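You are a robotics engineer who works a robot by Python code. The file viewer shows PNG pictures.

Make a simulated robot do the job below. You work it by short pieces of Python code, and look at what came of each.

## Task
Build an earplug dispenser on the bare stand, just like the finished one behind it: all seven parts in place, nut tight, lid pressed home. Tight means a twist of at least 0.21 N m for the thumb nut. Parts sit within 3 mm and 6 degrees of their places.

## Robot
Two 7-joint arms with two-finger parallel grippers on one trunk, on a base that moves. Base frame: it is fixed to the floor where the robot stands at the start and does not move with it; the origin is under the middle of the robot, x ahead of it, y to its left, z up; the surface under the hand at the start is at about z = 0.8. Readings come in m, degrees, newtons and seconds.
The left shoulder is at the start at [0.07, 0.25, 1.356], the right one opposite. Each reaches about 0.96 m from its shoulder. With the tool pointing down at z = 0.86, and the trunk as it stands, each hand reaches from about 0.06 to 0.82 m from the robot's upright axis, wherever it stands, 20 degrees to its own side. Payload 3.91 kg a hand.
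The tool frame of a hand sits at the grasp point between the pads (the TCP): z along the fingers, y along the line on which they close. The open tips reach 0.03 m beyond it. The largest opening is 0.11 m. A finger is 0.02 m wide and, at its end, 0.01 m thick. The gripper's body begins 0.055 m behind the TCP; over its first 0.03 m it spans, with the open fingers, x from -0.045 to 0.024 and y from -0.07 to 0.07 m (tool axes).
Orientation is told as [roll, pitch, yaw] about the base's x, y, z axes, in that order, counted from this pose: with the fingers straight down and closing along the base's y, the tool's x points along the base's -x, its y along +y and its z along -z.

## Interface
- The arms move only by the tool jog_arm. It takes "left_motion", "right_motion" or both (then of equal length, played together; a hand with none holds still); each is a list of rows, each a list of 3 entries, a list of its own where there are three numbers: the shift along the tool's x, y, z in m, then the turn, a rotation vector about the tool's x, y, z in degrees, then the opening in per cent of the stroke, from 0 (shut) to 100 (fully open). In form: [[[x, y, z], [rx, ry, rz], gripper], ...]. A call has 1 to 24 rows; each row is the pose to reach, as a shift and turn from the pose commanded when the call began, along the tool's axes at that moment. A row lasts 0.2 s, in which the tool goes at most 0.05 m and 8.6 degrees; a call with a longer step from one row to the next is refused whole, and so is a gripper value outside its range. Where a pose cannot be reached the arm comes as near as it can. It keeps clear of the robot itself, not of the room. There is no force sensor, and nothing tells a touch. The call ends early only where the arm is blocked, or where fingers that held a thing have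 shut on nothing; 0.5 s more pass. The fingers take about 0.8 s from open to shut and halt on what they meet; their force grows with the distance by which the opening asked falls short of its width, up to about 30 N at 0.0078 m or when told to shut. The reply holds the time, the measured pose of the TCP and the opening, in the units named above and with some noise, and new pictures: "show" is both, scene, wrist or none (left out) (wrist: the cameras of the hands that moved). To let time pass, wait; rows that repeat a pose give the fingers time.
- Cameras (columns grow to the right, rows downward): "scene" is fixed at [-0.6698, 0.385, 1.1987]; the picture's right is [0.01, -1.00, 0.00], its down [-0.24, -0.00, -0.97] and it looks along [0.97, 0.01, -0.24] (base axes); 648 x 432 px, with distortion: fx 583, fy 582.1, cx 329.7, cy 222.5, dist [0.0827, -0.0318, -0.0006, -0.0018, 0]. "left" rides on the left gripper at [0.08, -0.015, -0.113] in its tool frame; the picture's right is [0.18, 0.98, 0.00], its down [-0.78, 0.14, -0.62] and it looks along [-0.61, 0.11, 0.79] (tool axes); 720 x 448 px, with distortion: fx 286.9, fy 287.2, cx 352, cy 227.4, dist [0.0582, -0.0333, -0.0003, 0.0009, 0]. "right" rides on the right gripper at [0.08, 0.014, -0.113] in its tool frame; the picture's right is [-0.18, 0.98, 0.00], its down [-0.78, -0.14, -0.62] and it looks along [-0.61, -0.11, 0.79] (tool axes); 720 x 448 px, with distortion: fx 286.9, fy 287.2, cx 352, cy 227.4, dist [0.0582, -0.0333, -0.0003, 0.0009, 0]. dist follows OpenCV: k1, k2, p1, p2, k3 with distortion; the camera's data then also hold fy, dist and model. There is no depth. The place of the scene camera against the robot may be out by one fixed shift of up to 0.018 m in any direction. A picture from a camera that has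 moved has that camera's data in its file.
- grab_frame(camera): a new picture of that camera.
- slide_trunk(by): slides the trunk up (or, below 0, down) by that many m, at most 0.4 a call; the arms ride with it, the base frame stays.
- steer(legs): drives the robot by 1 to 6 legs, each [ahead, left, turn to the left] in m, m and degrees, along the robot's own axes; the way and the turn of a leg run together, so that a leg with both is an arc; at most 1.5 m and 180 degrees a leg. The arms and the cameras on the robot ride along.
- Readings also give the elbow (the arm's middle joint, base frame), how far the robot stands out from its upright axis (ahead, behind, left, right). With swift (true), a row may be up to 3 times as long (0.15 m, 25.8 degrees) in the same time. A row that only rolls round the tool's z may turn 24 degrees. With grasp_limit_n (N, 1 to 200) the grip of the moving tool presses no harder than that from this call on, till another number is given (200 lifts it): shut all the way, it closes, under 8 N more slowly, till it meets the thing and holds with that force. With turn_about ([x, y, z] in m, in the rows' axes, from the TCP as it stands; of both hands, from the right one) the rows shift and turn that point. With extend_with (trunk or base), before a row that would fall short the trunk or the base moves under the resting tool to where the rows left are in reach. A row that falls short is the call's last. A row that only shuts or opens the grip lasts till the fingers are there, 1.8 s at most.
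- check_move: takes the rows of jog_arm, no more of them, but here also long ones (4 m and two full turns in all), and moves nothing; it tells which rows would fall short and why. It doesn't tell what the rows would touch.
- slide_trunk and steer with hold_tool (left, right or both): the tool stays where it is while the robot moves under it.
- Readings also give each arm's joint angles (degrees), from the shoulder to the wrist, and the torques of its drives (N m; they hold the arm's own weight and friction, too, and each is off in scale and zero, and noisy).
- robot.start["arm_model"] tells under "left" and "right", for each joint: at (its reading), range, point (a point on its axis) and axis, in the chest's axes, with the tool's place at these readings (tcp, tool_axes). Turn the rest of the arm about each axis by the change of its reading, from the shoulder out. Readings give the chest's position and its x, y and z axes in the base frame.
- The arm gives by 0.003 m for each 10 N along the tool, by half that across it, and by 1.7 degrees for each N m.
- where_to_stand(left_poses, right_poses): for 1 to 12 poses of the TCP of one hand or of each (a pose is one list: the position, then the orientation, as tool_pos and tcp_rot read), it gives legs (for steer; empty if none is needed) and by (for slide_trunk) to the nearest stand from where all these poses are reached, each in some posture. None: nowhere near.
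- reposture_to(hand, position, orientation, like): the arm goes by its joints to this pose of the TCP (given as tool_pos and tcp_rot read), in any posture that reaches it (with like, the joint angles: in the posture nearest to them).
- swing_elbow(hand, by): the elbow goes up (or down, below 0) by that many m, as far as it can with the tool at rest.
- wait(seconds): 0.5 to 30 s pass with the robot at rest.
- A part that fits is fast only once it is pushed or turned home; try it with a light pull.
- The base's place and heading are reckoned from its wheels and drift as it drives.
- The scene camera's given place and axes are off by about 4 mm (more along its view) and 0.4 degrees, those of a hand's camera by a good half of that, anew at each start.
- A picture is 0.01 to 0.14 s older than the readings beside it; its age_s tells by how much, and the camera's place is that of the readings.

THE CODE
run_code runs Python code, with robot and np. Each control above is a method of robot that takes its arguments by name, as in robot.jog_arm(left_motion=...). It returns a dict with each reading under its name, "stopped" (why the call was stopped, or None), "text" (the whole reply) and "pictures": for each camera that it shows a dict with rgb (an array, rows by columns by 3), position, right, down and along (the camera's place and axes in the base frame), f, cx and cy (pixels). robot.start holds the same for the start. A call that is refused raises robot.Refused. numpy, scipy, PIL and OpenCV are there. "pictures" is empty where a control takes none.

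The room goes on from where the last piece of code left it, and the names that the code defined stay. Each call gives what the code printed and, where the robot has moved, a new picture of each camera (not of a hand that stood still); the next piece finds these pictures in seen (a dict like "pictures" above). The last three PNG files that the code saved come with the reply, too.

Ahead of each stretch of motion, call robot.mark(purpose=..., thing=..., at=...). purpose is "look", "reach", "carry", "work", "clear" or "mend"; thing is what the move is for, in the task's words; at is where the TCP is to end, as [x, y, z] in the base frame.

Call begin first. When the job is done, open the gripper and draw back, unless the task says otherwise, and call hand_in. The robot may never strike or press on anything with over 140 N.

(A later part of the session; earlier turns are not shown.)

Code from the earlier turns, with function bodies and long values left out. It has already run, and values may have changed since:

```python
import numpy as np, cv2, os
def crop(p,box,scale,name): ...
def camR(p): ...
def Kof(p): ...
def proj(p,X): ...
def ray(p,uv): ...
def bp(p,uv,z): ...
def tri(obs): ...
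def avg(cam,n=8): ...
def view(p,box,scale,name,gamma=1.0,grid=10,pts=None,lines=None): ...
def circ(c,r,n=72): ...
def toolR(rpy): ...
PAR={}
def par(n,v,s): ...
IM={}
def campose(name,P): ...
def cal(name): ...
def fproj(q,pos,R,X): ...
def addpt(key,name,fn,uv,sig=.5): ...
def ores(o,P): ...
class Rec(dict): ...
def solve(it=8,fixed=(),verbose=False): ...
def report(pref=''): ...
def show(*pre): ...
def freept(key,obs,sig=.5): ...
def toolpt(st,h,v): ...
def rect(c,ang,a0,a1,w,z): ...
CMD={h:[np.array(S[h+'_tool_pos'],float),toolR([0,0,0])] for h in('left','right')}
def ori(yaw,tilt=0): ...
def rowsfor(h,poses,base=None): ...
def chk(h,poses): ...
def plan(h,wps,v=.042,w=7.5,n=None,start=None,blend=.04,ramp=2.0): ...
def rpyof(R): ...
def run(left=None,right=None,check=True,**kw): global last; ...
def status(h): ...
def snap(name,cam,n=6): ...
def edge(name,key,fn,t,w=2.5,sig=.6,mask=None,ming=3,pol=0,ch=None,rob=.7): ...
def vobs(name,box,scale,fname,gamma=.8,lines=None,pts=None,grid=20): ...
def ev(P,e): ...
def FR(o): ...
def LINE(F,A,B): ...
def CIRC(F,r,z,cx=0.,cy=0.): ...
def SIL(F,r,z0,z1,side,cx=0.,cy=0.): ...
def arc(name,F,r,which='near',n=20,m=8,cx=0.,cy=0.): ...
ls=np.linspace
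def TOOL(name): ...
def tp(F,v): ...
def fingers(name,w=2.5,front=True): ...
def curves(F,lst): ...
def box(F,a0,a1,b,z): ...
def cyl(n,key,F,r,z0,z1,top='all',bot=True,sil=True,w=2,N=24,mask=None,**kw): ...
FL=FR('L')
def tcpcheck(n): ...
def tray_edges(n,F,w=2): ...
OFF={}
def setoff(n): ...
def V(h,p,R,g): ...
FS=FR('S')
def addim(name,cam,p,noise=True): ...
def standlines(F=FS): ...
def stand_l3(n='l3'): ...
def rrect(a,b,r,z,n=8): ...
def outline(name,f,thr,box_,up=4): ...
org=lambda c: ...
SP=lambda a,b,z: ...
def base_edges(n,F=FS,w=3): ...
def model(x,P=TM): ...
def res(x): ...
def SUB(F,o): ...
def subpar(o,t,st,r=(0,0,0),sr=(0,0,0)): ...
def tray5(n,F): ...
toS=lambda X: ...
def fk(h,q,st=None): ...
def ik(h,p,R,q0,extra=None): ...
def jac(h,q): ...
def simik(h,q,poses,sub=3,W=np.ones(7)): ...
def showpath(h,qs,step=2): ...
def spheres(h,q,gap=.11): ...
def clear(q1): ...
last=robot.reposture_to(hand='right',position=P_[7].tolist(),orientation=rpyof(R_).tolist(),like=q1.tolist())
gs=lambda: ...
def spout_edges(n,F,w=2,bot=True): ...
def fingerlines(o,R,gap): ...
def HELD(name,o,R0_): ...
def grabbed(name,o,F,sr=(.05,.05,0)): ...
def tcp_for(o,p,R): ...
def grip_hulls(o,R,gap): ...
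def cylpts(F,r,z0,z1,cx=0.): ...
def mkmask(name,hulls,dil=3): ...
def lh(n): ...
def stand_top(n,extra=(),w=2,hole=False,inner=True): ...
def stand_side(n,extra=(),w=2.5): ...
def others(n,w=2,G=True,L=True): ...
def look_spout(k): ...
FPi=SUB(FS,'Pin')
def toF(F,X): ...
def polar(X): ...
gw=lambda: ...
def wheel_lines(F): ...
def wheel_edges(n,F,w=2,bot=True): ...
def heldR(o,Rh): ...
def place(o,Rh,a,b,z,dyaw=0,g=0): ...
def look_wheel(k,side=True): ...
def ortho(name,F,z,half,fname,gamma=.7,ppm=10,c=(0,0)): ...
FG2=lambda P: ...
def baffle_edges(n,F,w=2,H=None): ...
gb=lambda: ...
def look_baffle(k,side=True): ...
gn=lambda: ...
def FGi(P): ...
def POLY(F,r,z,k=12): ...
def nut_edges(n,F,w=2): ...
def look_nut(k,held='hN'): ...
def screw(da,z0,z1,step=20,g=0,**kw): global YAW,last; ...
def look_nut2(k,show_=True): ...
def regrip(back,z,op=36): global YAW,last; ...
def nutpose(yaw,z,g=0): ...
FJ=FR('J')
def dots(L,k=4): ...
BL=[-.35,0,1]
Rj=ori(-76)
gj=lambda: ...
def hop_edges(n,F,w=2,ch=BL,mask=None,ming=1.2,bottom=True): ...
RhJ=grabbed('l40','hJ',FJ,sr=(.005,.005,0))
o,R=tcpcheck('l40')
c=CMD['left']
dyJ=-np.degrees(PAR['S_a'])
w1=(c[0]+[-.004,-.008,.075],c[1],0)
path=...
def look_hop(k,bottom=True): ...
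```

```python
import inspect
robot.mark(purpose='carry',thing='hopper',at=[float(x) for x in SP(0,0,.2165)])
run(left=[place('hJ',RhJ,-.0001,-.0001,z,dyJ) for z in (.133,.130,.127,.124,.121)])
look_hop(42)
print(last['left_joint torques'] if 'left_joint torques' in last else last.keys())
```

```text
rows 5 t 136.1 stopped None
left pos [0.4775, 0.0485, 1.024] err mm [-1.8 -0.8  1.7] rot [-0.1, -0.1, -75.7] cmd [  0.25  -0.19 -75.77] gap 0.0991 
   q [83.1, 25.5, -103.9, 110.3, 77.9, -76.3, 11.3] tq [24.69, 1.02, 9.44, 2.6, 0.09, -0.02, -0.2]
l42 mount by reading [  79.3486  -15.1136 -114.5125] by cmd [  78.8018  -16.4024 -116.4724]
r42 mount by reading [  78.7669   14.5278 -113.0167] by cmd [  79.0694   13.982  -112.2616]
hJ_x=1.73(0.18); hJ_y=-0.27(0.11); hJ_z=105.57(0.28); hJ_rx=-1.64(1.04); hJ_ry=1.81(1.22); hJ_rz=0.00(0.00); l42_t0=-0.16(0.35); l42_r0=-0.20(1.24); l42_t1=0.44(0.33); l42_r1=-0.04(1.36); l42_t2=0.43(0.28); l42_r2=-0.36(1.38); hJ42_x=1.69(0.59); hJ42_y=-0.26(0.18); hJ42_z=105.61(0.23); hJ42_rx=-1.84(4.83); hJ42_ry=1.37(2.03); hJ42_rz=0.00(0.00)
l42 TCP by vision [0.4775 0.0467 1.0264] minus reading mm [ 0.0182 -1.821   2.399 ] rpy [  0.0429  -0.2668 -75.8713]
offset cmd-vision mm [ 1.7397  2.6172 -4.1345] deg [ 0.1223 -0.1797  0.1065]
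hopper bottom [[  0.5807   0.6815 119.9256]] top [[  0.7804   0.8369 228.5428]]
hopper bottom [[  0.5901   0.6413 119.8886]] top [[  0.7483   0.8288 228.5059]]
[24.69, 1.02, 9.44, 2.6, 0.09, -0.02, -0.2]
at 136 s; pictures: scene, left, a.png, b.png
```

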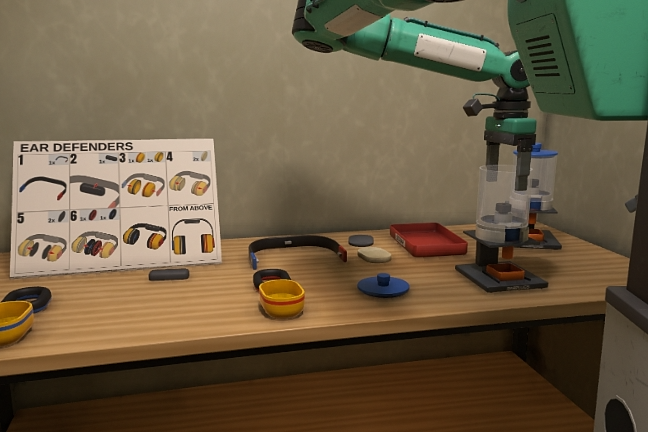

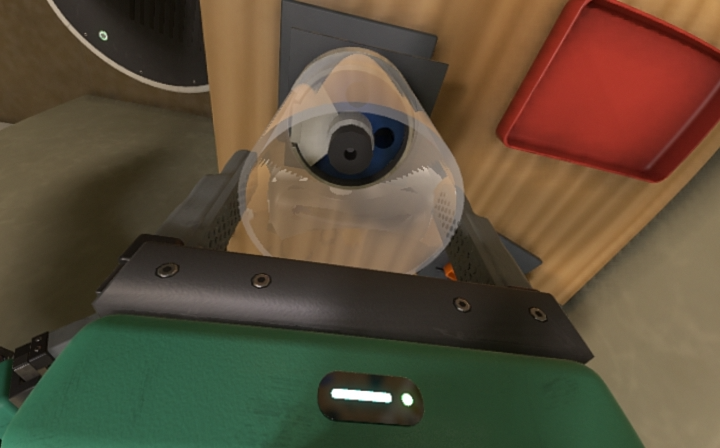

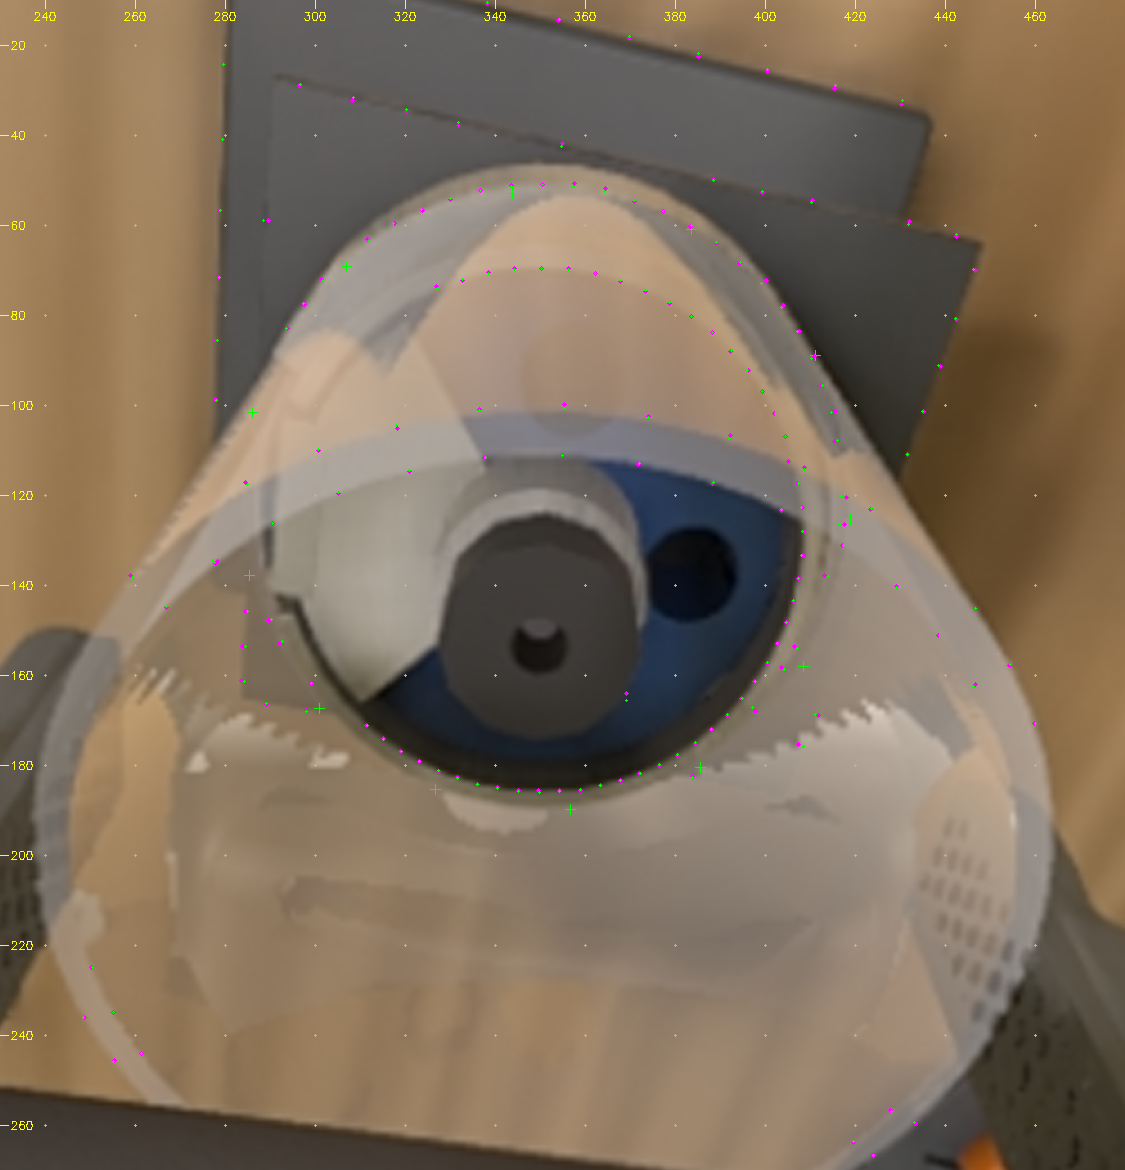

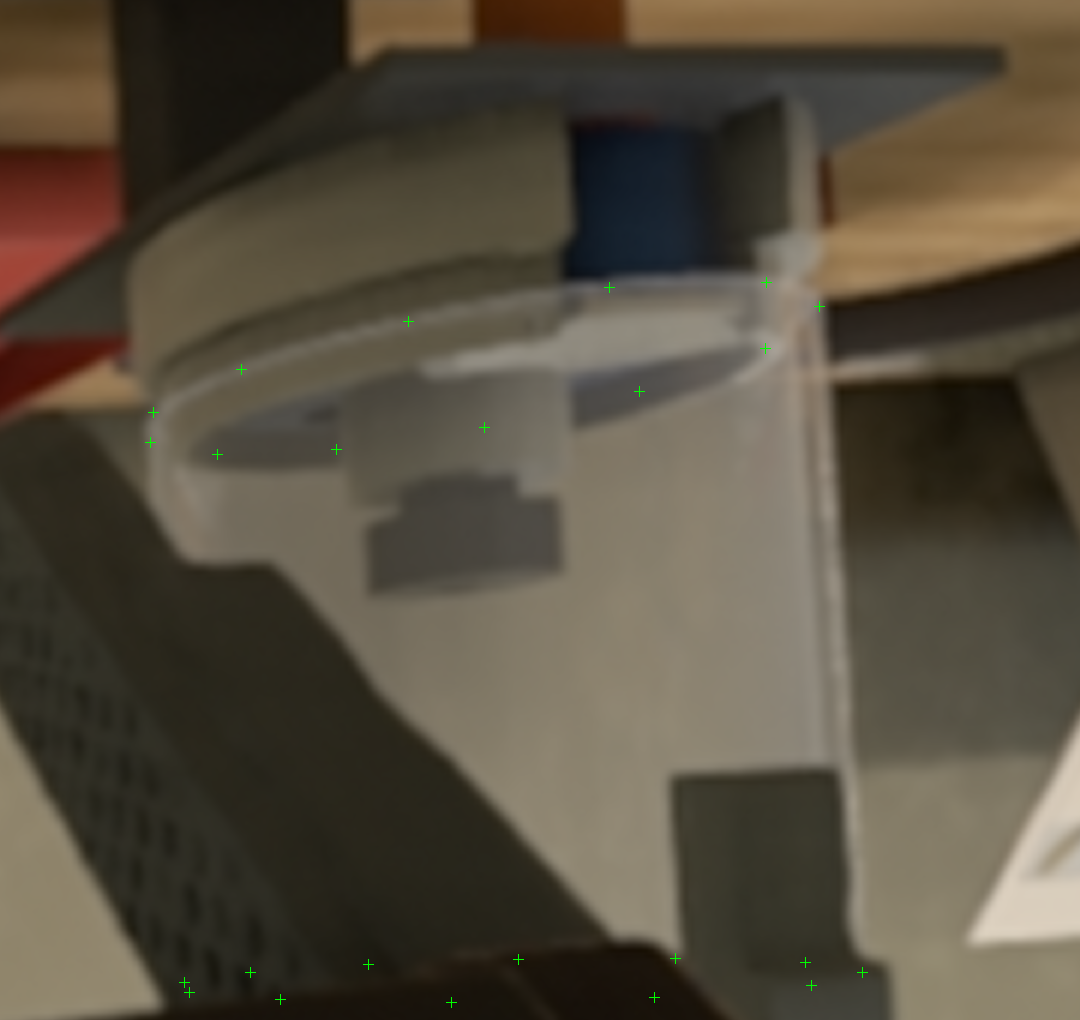

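```python
run(left=[place('hJ',RhJ,.0002,.0002,z,dyJ) for z in (.117,.1135,.1105,.1085)])
look_hop(43)
```

```text
rows 4 t 137.0 stopped None
left pos [0.4771, 0.0466, 1.0169] err mm [-1.8 -1.9  6.1] rot [0.1, -0.1, -75.7] cmd [  0.35  -0.11 -75.69] gap 0.0991 
   q [82.4, 25.3, -104.2, 109.9, 77.0, -75.9, 11.4] tq [20.28, 1.27, 6.12, 2.5, 0.22, -0.35, -0.18]
l43 mount by reading [  80.0525  -15.049  -115.1663] by cmd [  78.5699  -16.6626 -121.3205]
r43 mount by reading [  78.8448   14.5358 -112.9546] by cmd [  79.0179   14.0582 -112.5291]
hJ_x=1.72(0.17); hJ_y=-0.27(0.11); hJ_z=105.58(0.25); hJ_rx=-1.69(1.04); hJ_ry=1.75(1.22); hJ_rz=0.00(0.00); l43_t0=0.02(0.35); l43_r0=0.63(1.23); l43_t1=-0.13(0.32); l43_r1=0.50(1.36); l43_t2=0.58(0.28); l43_r2=-0.49(1.40); hJ43_x=1.58(0.59); hJ43_y=-0.23(0.18); hJ43_z=105.54(0.21); hJ43_rx=-2.64(4.80); hJ43_ry=1.21(2.02); hJ43_rz=0.00(0.00)
l43 TCP by vision [0.4771 0.0463 1.0193] minus reading mm [ 0.0355 -0.2913  2.3506] rpy [  0.3032  -0.0724 -75.8044]
offset cmd-vision mm [ 1.7166  2.2367 -8.4134] deg [-0.0253 -0.0579  0.118 ]
hopper bottom [[  0.5973   0.7519 112.7618]] top [[  0.3008   0.5419 221.3717]]
hopper bottom [[  0.6372   0.6105 112.7951]] top [[  0.3086   0.5155 221.4051]]
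at 137 s; pictures: scene, left, a.png, b.png
```

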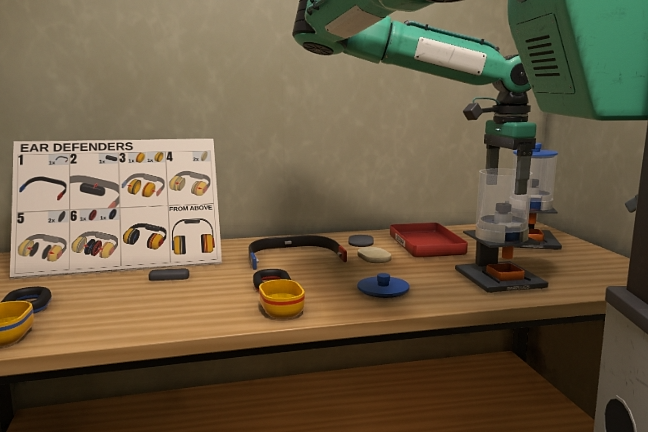

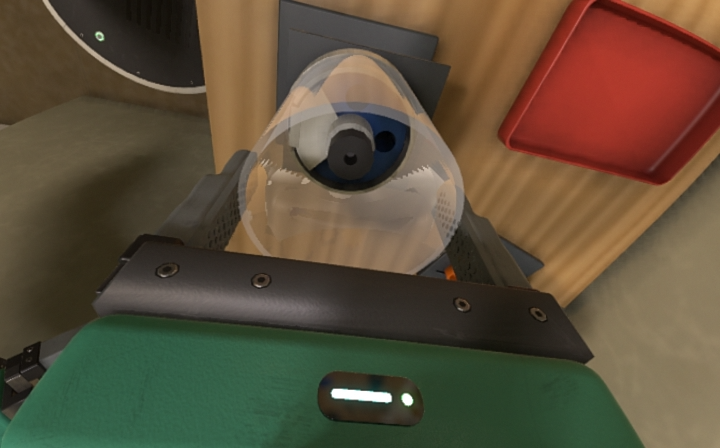

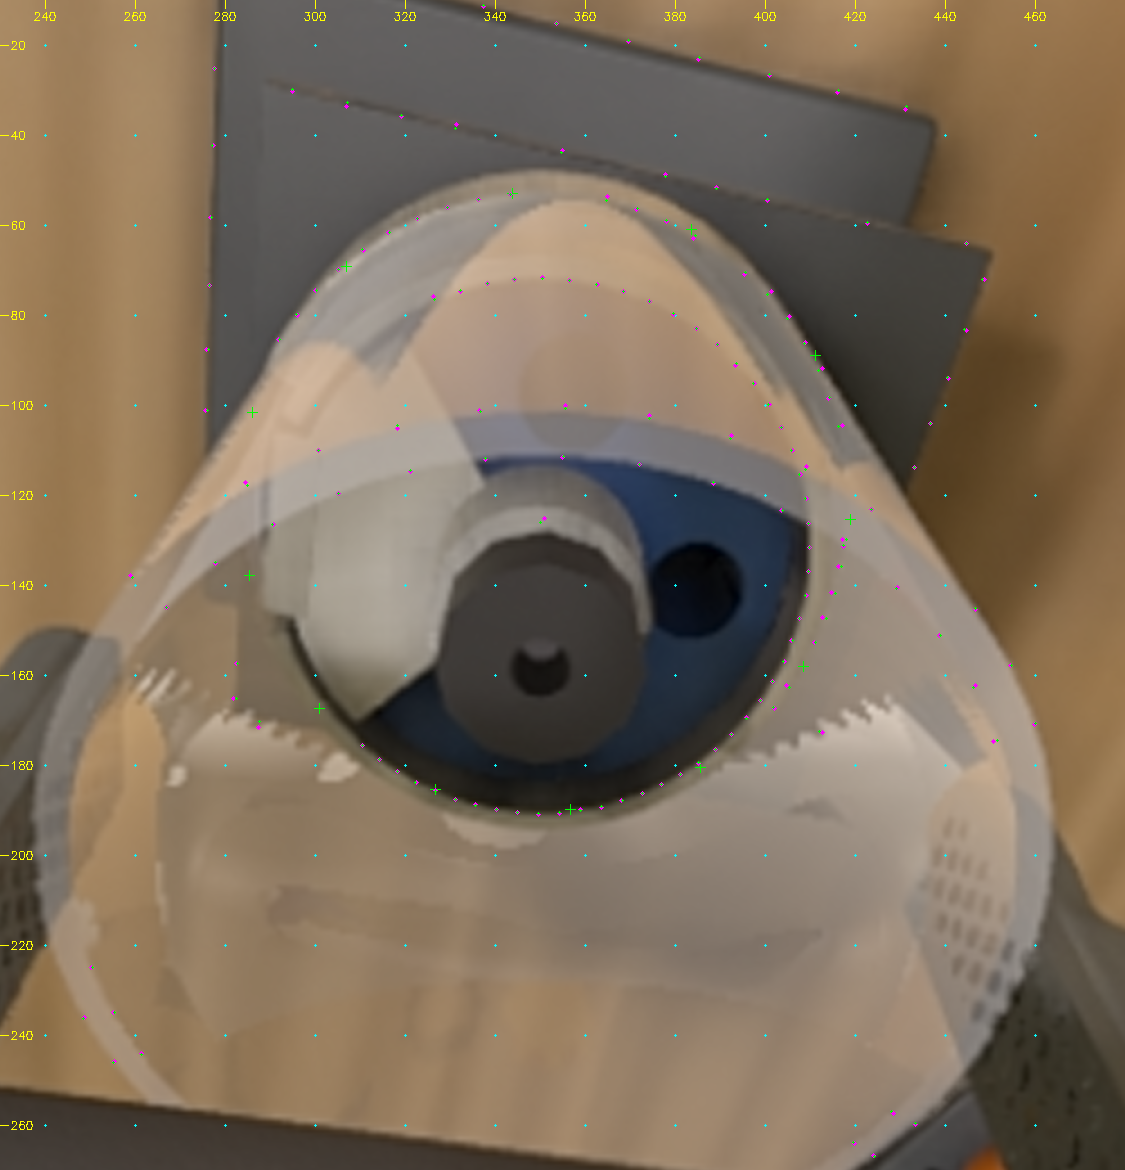

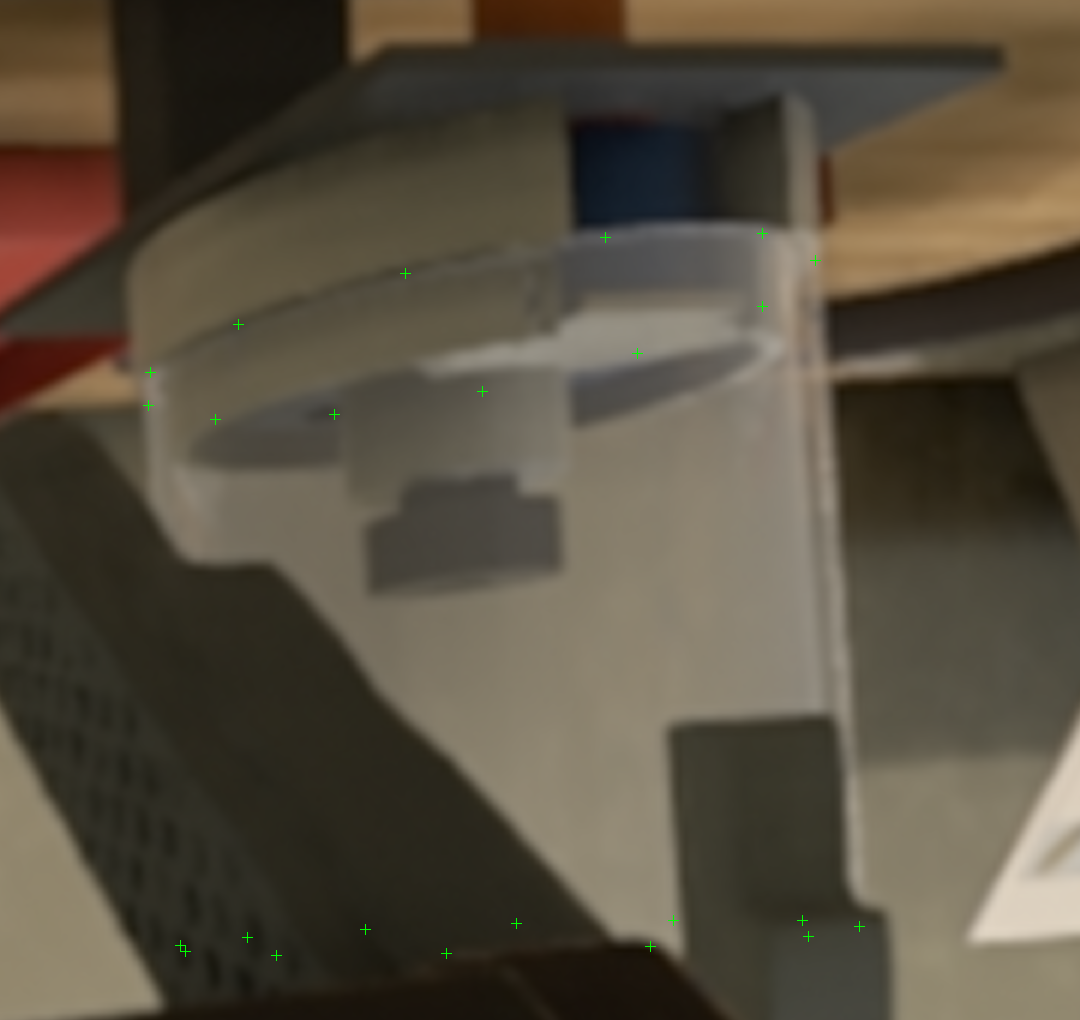

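```python
snap('s43','scene',10)
view(cal('r43'),(300,0,720,260),3,'a.png',.8,0)
view(IM['s43'] if 's43' not in PAR else cal('s43'),(440,130,580,300),7,'b.png',.8,0)
view(cal('r43'),(475,90,610,160),9,'c.png',.8,0)
show('J','S_','C')
```

```text
S_x=476.62(0.13); S_y=47.05(0.13); S_a=240.34(0.75); Ca0=46.77(1.52); Ca1=62.69(1.89); Cb=21.45(1.19); J_x=442.77(0.39); J_y=837.93(0.40); Jr=50.38(0.08); Jri=46.90(0.07); Jh=108.61(0.17)
at 137 s; pictures: a.png, b.png, c.png
```

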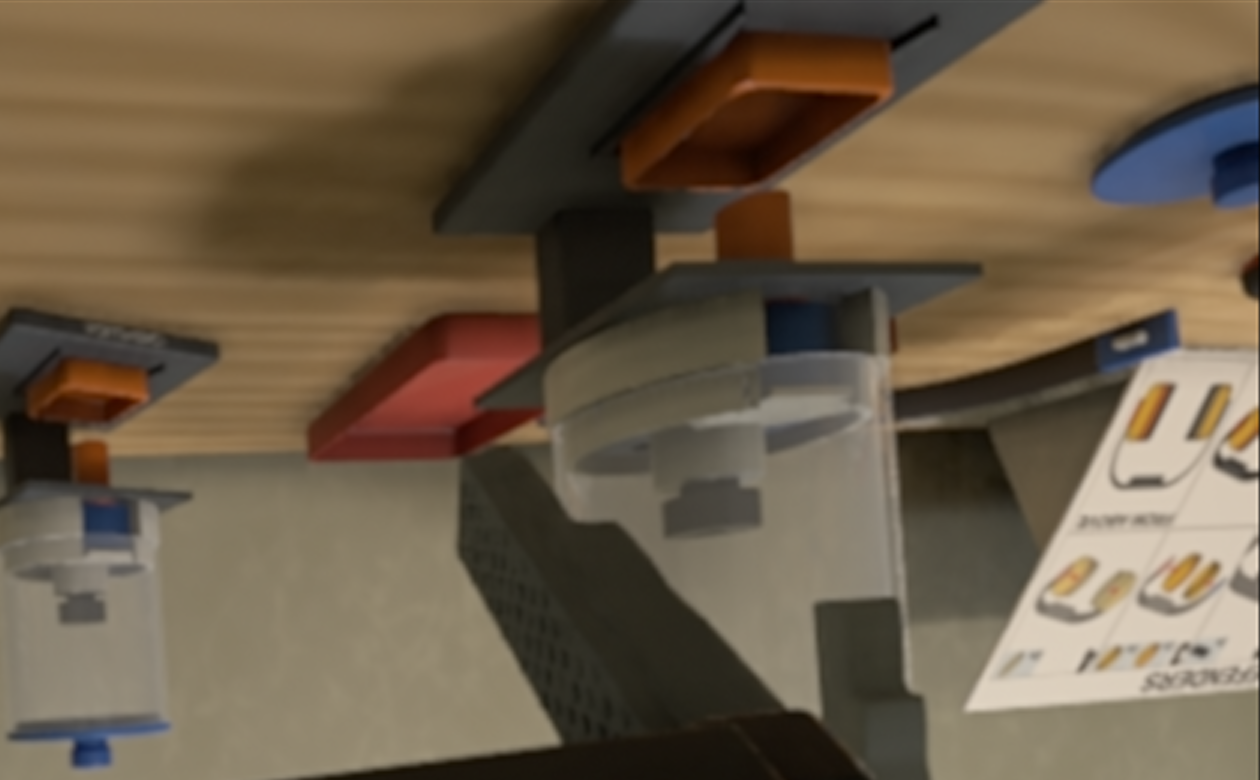

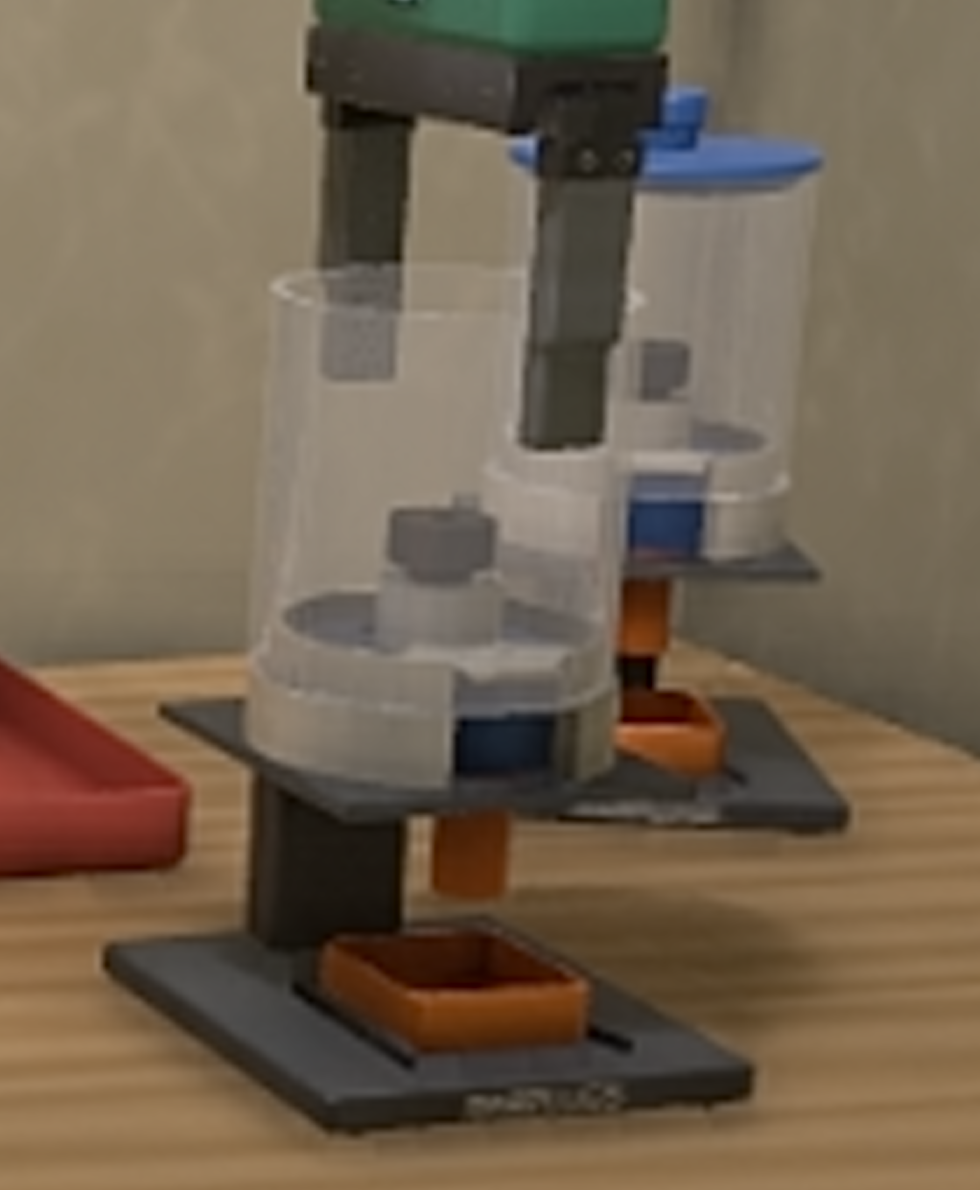

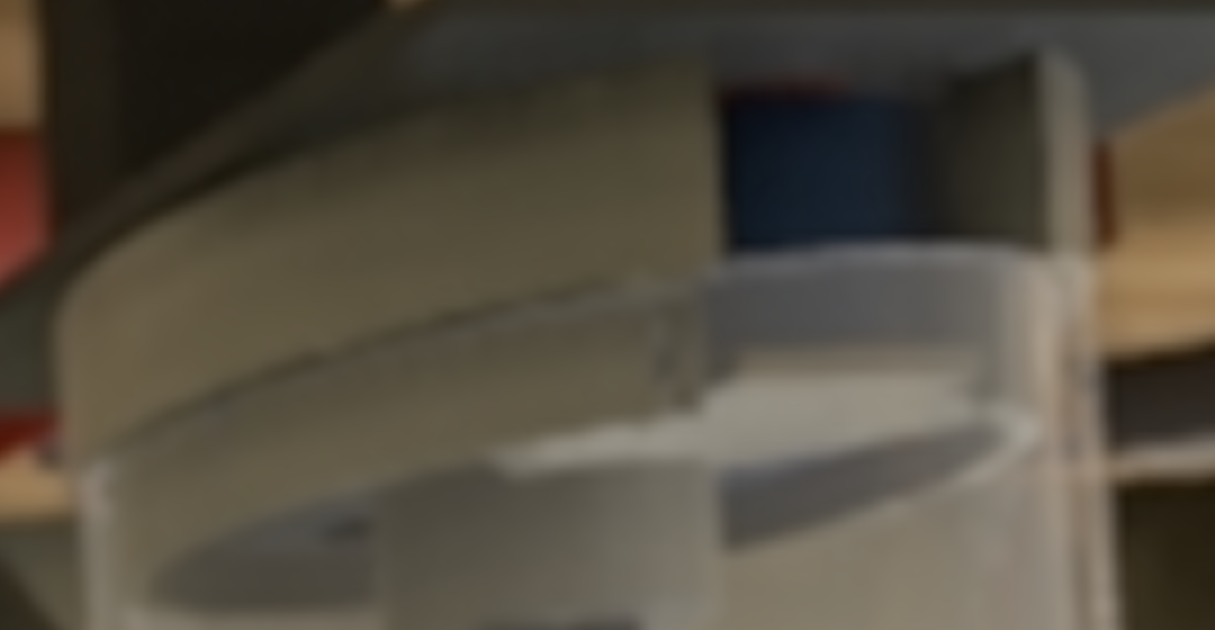

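```python
setoff('l42')
p0,R0c=CMD['left'][0].copy(),CMD['left'][1].copy()
p1=p0+[0,0,.003]
pc=p1+[0,0,.058]
robot.mark(purpose='clear',thing='hopper',at=[float(x) for x in pc])
rows=[(p1,R0c,0),(p1,R0c,100)]+plan('left',[(pc,R0c,100)],v=.022,start=(p1,R0c,100),ramp=1.5)
run(left=rows)
snap('l44','left',10);snap('r44','right',10)
print(FL(PAR)[0]);show('L')
view(cal('r44'),(460,80,640,250),6,'b.png',.8,0)
```

```text
offset cmd-vision mm [ 1.7408  2.5938 -4.1917] deg [ 0.1228 -0.1797  0.1073]
rows 7 t 139.0 stopped None
left pos [0.4777, 0.0474, 1.0733] err mm [-1.2 -1.1  1.5] rot [0.1, -0.1, -75.7] cmd [  0.35  -0.11 -75.69] gap 0.1101 
   q [87.4, 26.2, -101.2, 112.6, 82.7, -79.4, 11.6] tq [24.05, 0.61, 8.85, 1.85, 0.2, -0.14, -0.19]
l44 mount by reading [  79.0166  -16.2438 -114.2666] by cmd [  78.1703  -17.1108 -115.8223]
r44 mount by reading [  78.7926   14.4891 -112.8832] by cmd [  79.1564   13.9402 -112.365 ]
[0.4086 0.2889 0.8009]
L_x=408.58(0.23); L_y=288.91(0.25); Lr=50.55(0.09); Lh=10.34(0.20); Lk=12.16(0.27); Lkh=29.98(0.41)
at 139 s; pictures: scene, left, b.png
```

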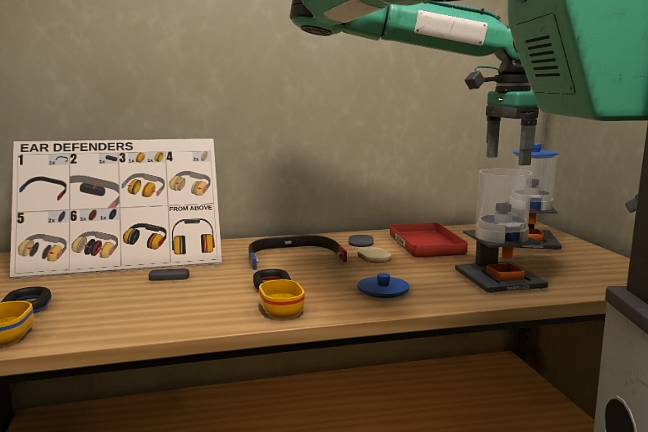

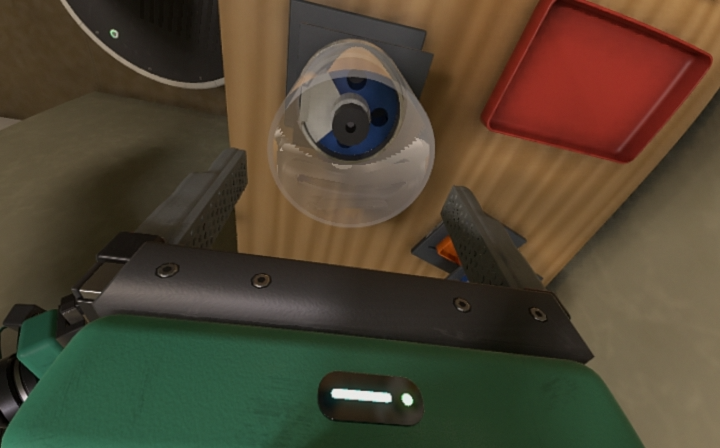

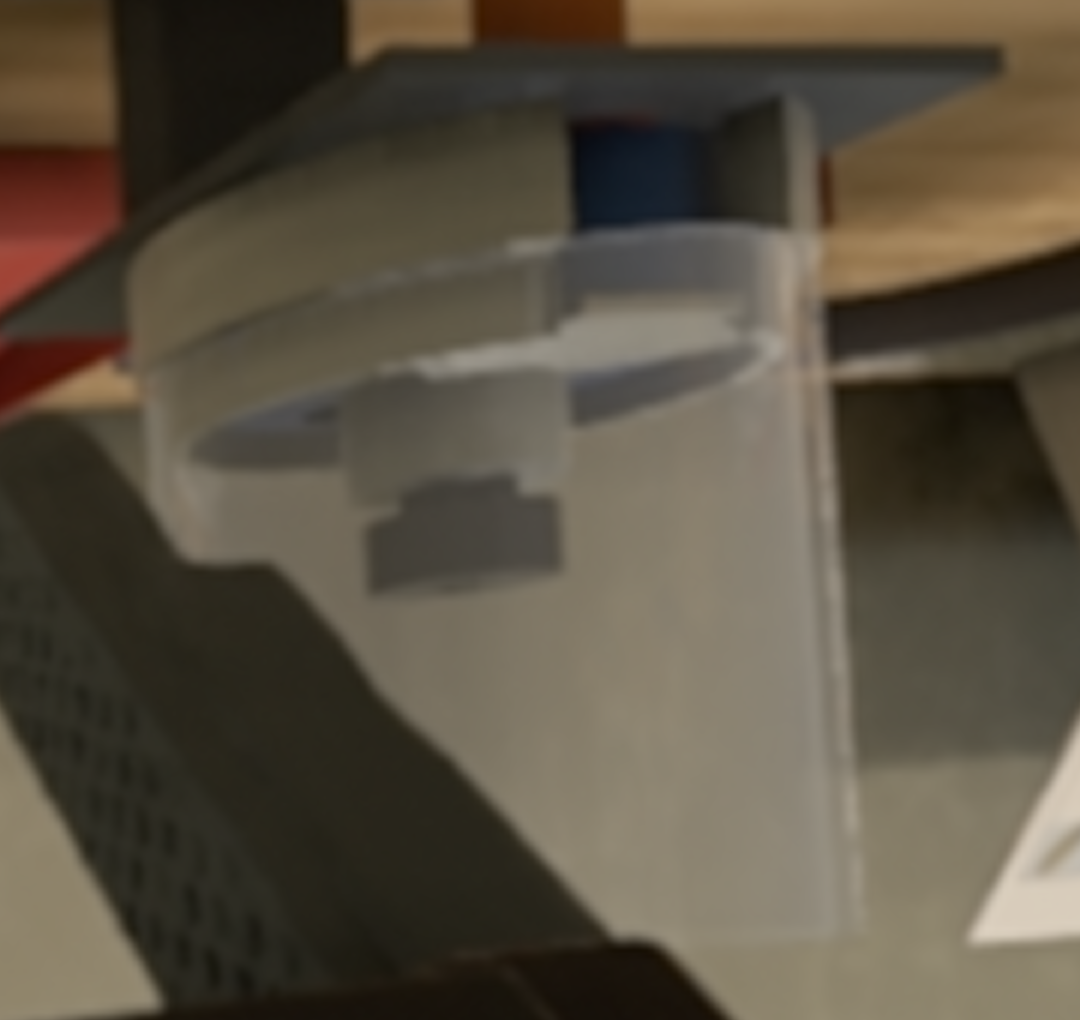

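```python
subpar('sJ',[0,0,.1128],(.001,.001,.001),sr=(.005,.005,0));FJi=SUB(FS,'sJ')
l,r='l44','r44'
for w in(2.5,1.5,1.2):
    O,R=FGi(PAR);bl=O+np.array([[x,y,z] for x,y in[(0,0),(.0265,.0315),(.0265,-.0315),(.044,.0145),(.044,-.0145),(.036,.022),(.036,-.022)] for z in(0,.003)])@R.T
    ex=[cylpts(FGi,'Gr',0,'Gh'),bl,cylpts(FS,'Nr',.14,.158)]
    stand_top(l,ex,w);hop_edges(l,FJi,w,bottom=False);stand_side(r,ex+lh(l)+[cylpts(FPi,'Pr',0,.03)],w)
    solve(4)
show('sJ_','J','l44_');tcpcheck(l)
print('top',toS(tp(FJi,[0,0,'Jh'])(PAR))*1000)
vobs(l,(230,0,480,250),4.5,'a.png',.8)
```

```text
J_x=442.75(0.39); J_y=837.97(0.40); Jr=50.38(0.08); Jri=46.90(0.07); Jh=108.60(0.17); l44_t0=0.70(0.38); l44_r0=1.07(1.22); l44_t1=-0.09(0.36); l44_r1=1.74(1.32); l44_t2=0.05(0.32); l44_r2=0.20(1.46); sJ_x=0.55(0.35); sJ_y=0.42(0.41); sJ_z=112.33(0.45); sJ_rx=-1.43(3.45); sJ_ry=-0.71(3.51); sJ_rz=0.00(0.00)
l44 TCP by vision [0.4773 0.0463 1.0753] minus reading mm [-0.3853 -1.1209  2.0227] rpy [  0.2351  -0.1374 -75.7558]
top [[  0.4681   0.571  220.9343]]
at 139 s; pictures: a.png
```

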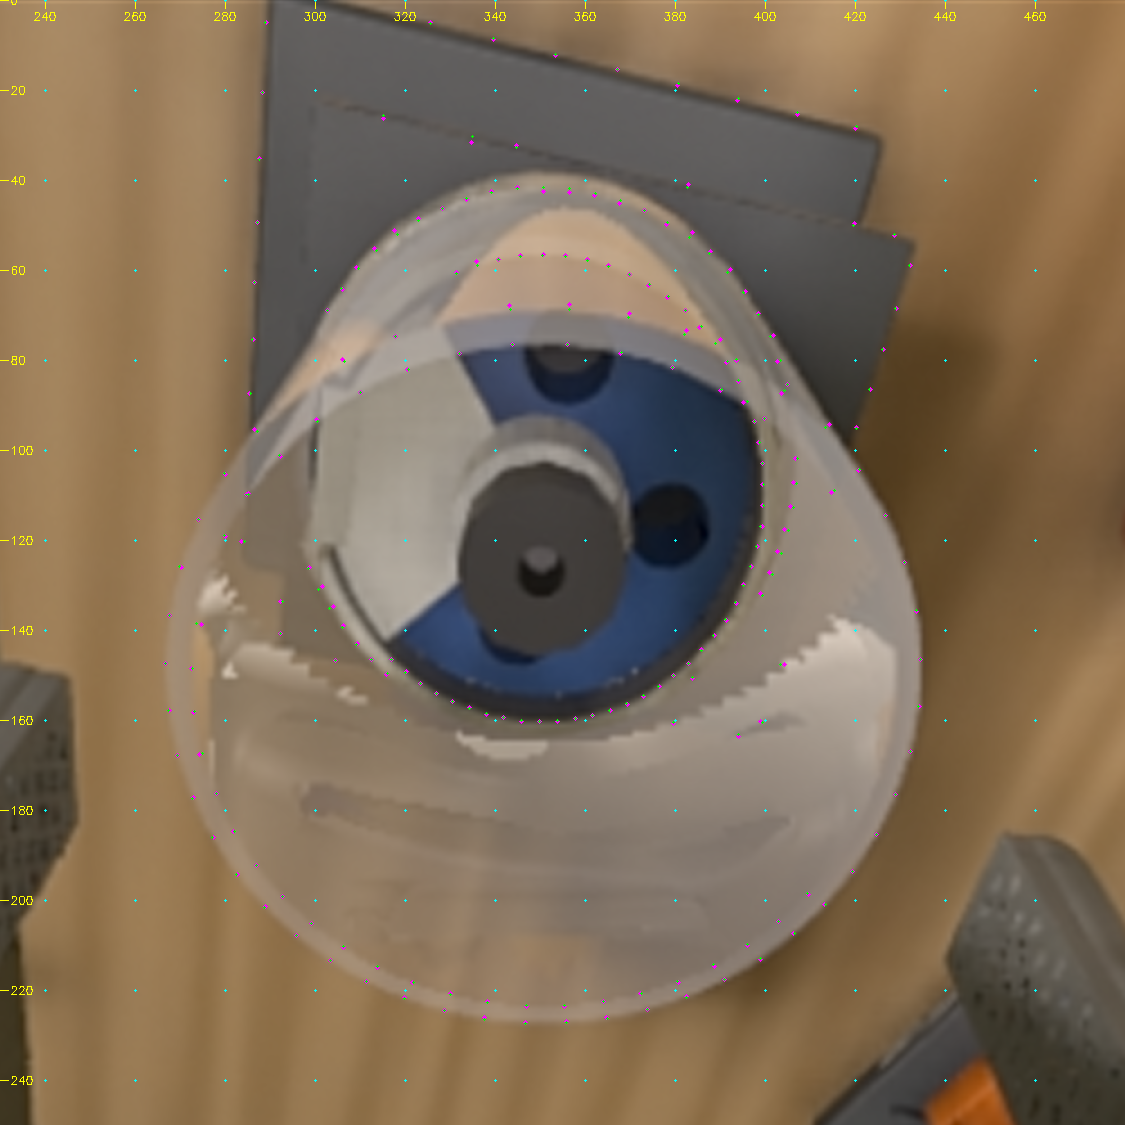

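```python
setoff('l44')
Lp=FL(PAR)[0];RL=ori(-76)
robot.mark(purpose='reach',thing='lid',at=[float(Lp[0]),float(Lp[1]),float(Lp[2]+.0425)])
rows=plan('left',[V('left',[.452,.135,1.076],RL,80),V('left',Lp+[0,0,.135],RL,45),V('left',Lp+[0,0,.072],RL,45)],v=.042,blend=.05)
for p,R,g in rows:print(p,round(g))
run(left=rows)
snap('l45','left',10);snap('r45','right',10)
view(cal('l45'),(230,40,480,270),4.5,'a.png',.8,pts=dots(curves(FL,[('Lr','Lh'),('Lk','Lkh')]),4))
```

```text
offset cmd-vision mm [ 1.5374  2.2664 -3.4855] deg [ 0.0545 -0.1078  0.0695]
[0.476  0.0584 1.0719] 98
[0.4676 0.0879 1.0721] 91
[0.4569 0.1255 1.0679] 82
[0.4474 0.1589 1.0516] 75
[0.439  0.1888 1.0256] 68
[0.4306 0.2184 0.9986] 62
[0.4222 0.248  0.9717] 55
[0.4141 0.2767 0.9443] 48
[0.4102 0.2907 0.9101] 45
[0.41   0.2912 0.8797] 45
[0.41   0.2912 0.8694] 45
rows 11 t 142.2 stopped None
left pos [0.4093, 0.2898, 0.874] err mm [-0.7 -1.4  4.6] rot [0.2, -0.2, -76.0] cmd [  0.12   0.03 -75.93] gap 0.0491 
   q [70.2, 56.7, -116.1, 115.3, 57.4, -58.3, -5.2] tq [16.12, 4.8, 6.24, 4.61, 0.21, -0.14, -0.12]
l45 mount by reading [  78.2936  -15.5362 -114.5289] by cmd [  77.5987  -16.6608 -118.7657]
r45 mount by reading [  80.3261   12.834  -115.1249] by cmd [  79.0814   15.2599 -114.2178]
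at 142 s; pictures: scene, left, a.png
```

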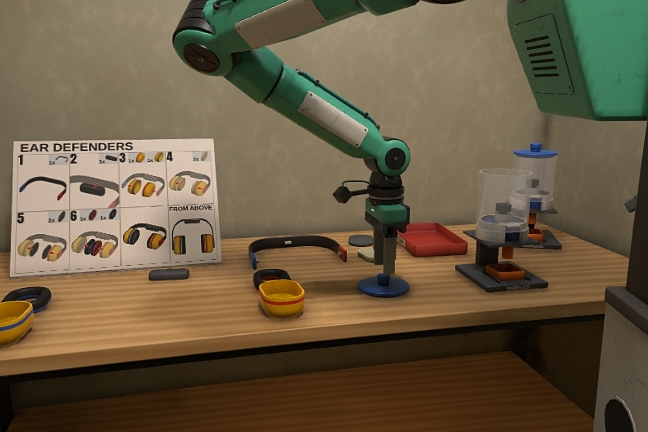

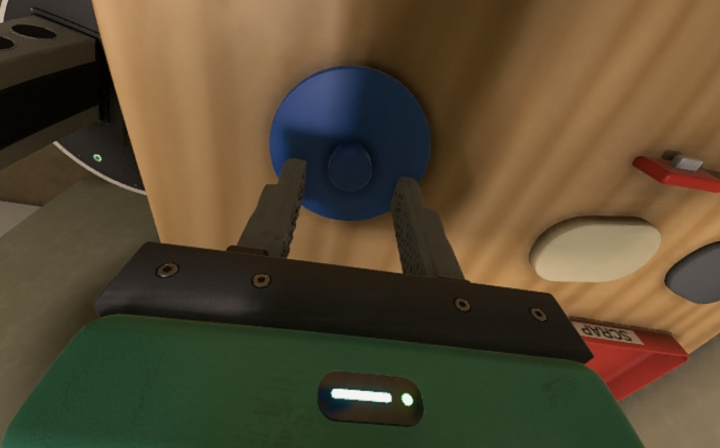

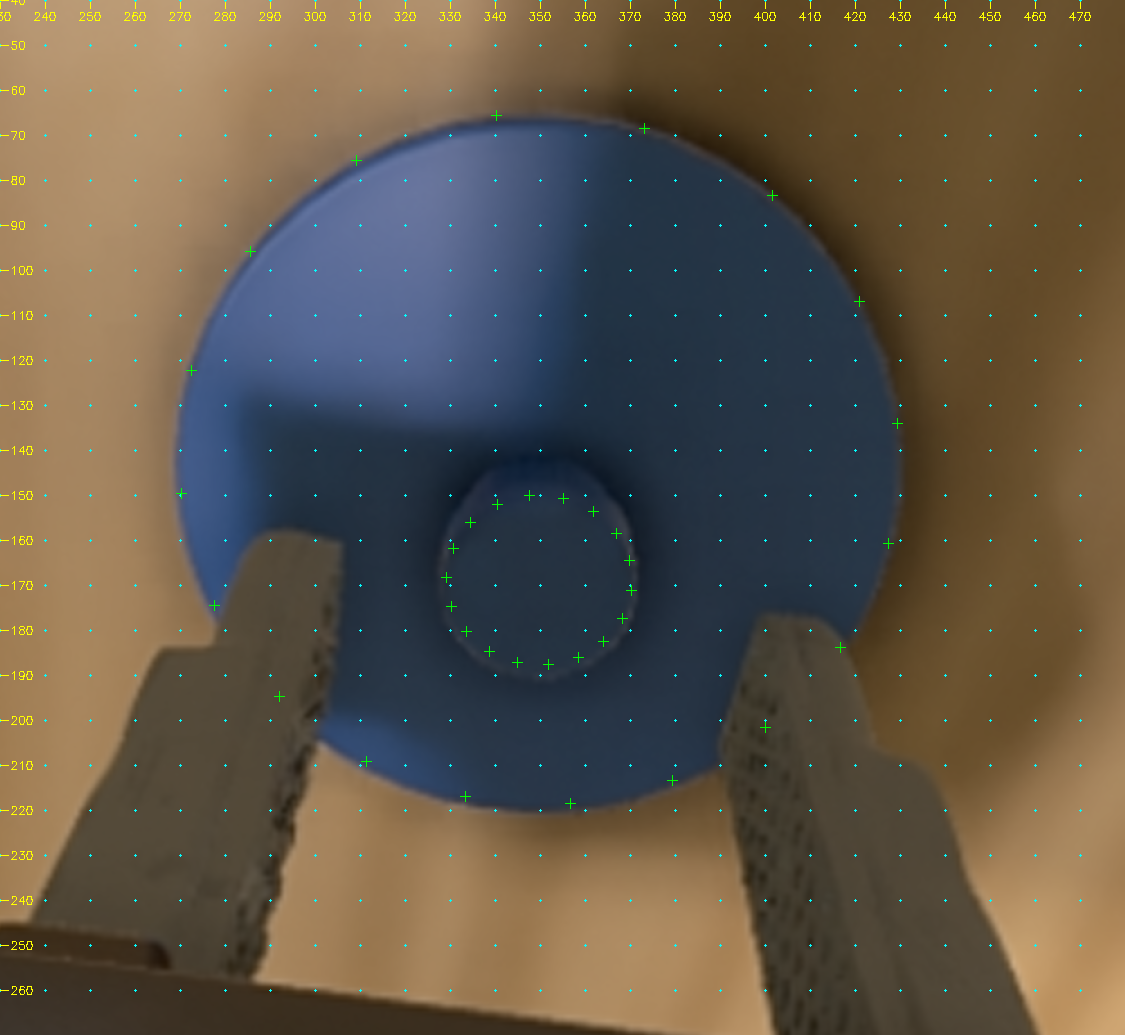

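```python
print(BL)
if 'Lt' not in PAR: par('Lt',.0035,.0015)
def lid_edges(n,F,w=2,knob=True):
    m=mkmask(n,lh(n),3)
    edge(n,'Lt',CIRC(F,'Lr','Lh'),arc(n,F,'Lr','far',40,4),w,ch=BL,mask=m,ming=4)
    edge(n,'Lb',CIRC(F,'Lr','Lh-Lt'),arc(n,F,'Lr','near',20,4),w,ch=BL,mask=m,ming=4)
    if knob:edge(n,'Lk',CIRC(F,'Lk','Lkh'),arc(n,F,'Lk','far',14,4),w,mask=m,ming=2.5,sig=1.)
for w in(3.5,2,1.3):
    lid_edges('l45',FL,w);solve(4)
show('L','l45_');tcpcheck('l45');setoff('l45')
O,R=TOOL('l45')(PAR);print('lid in tool',R.T@(FL(PAR)[0]-O)*1000)
vobs('l45',(230,40,480,270),4.5,'a.png',.7)
view(cal('r45'),(630,0,720,120),8,'b.png',.7,0,pts=dots(curves(FL,[('Lr','Lh'),('Lk','Lkh')]),6))
```

```text
[-0.35, 0, 1]
L_x=408.52(0.21); L_y=288.80(0.23); Lr=50.63(0.08); Lh=10.35(0.19); Lk=12.44(0.16); Lkh=30.26(0.31); l45_t0=-0.22(0.35); l45_r0=2.00(1.52); l45_t1=-1.19(0.37); l45_r1=0.21(1.55); l45_t2=0.95(0.35); l45_r2=0.36(1.72); Lt=4.05(1.02)
l45 TCP by vision [0.4086 0.2885 0.8744] minus reading mm [-0.6529 -1.2628  0.427 ] rpy [  0.3426   0.0274 -76.0784]
offset cmd-vision mm [ 1.4016  2.6554 -4.9945] deg [-0.055   0.2179  0.148 ]
lid in tool [ 0.2453 -0.4985 73.5124]
at 142 s; pictures: a.png, b.png
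```

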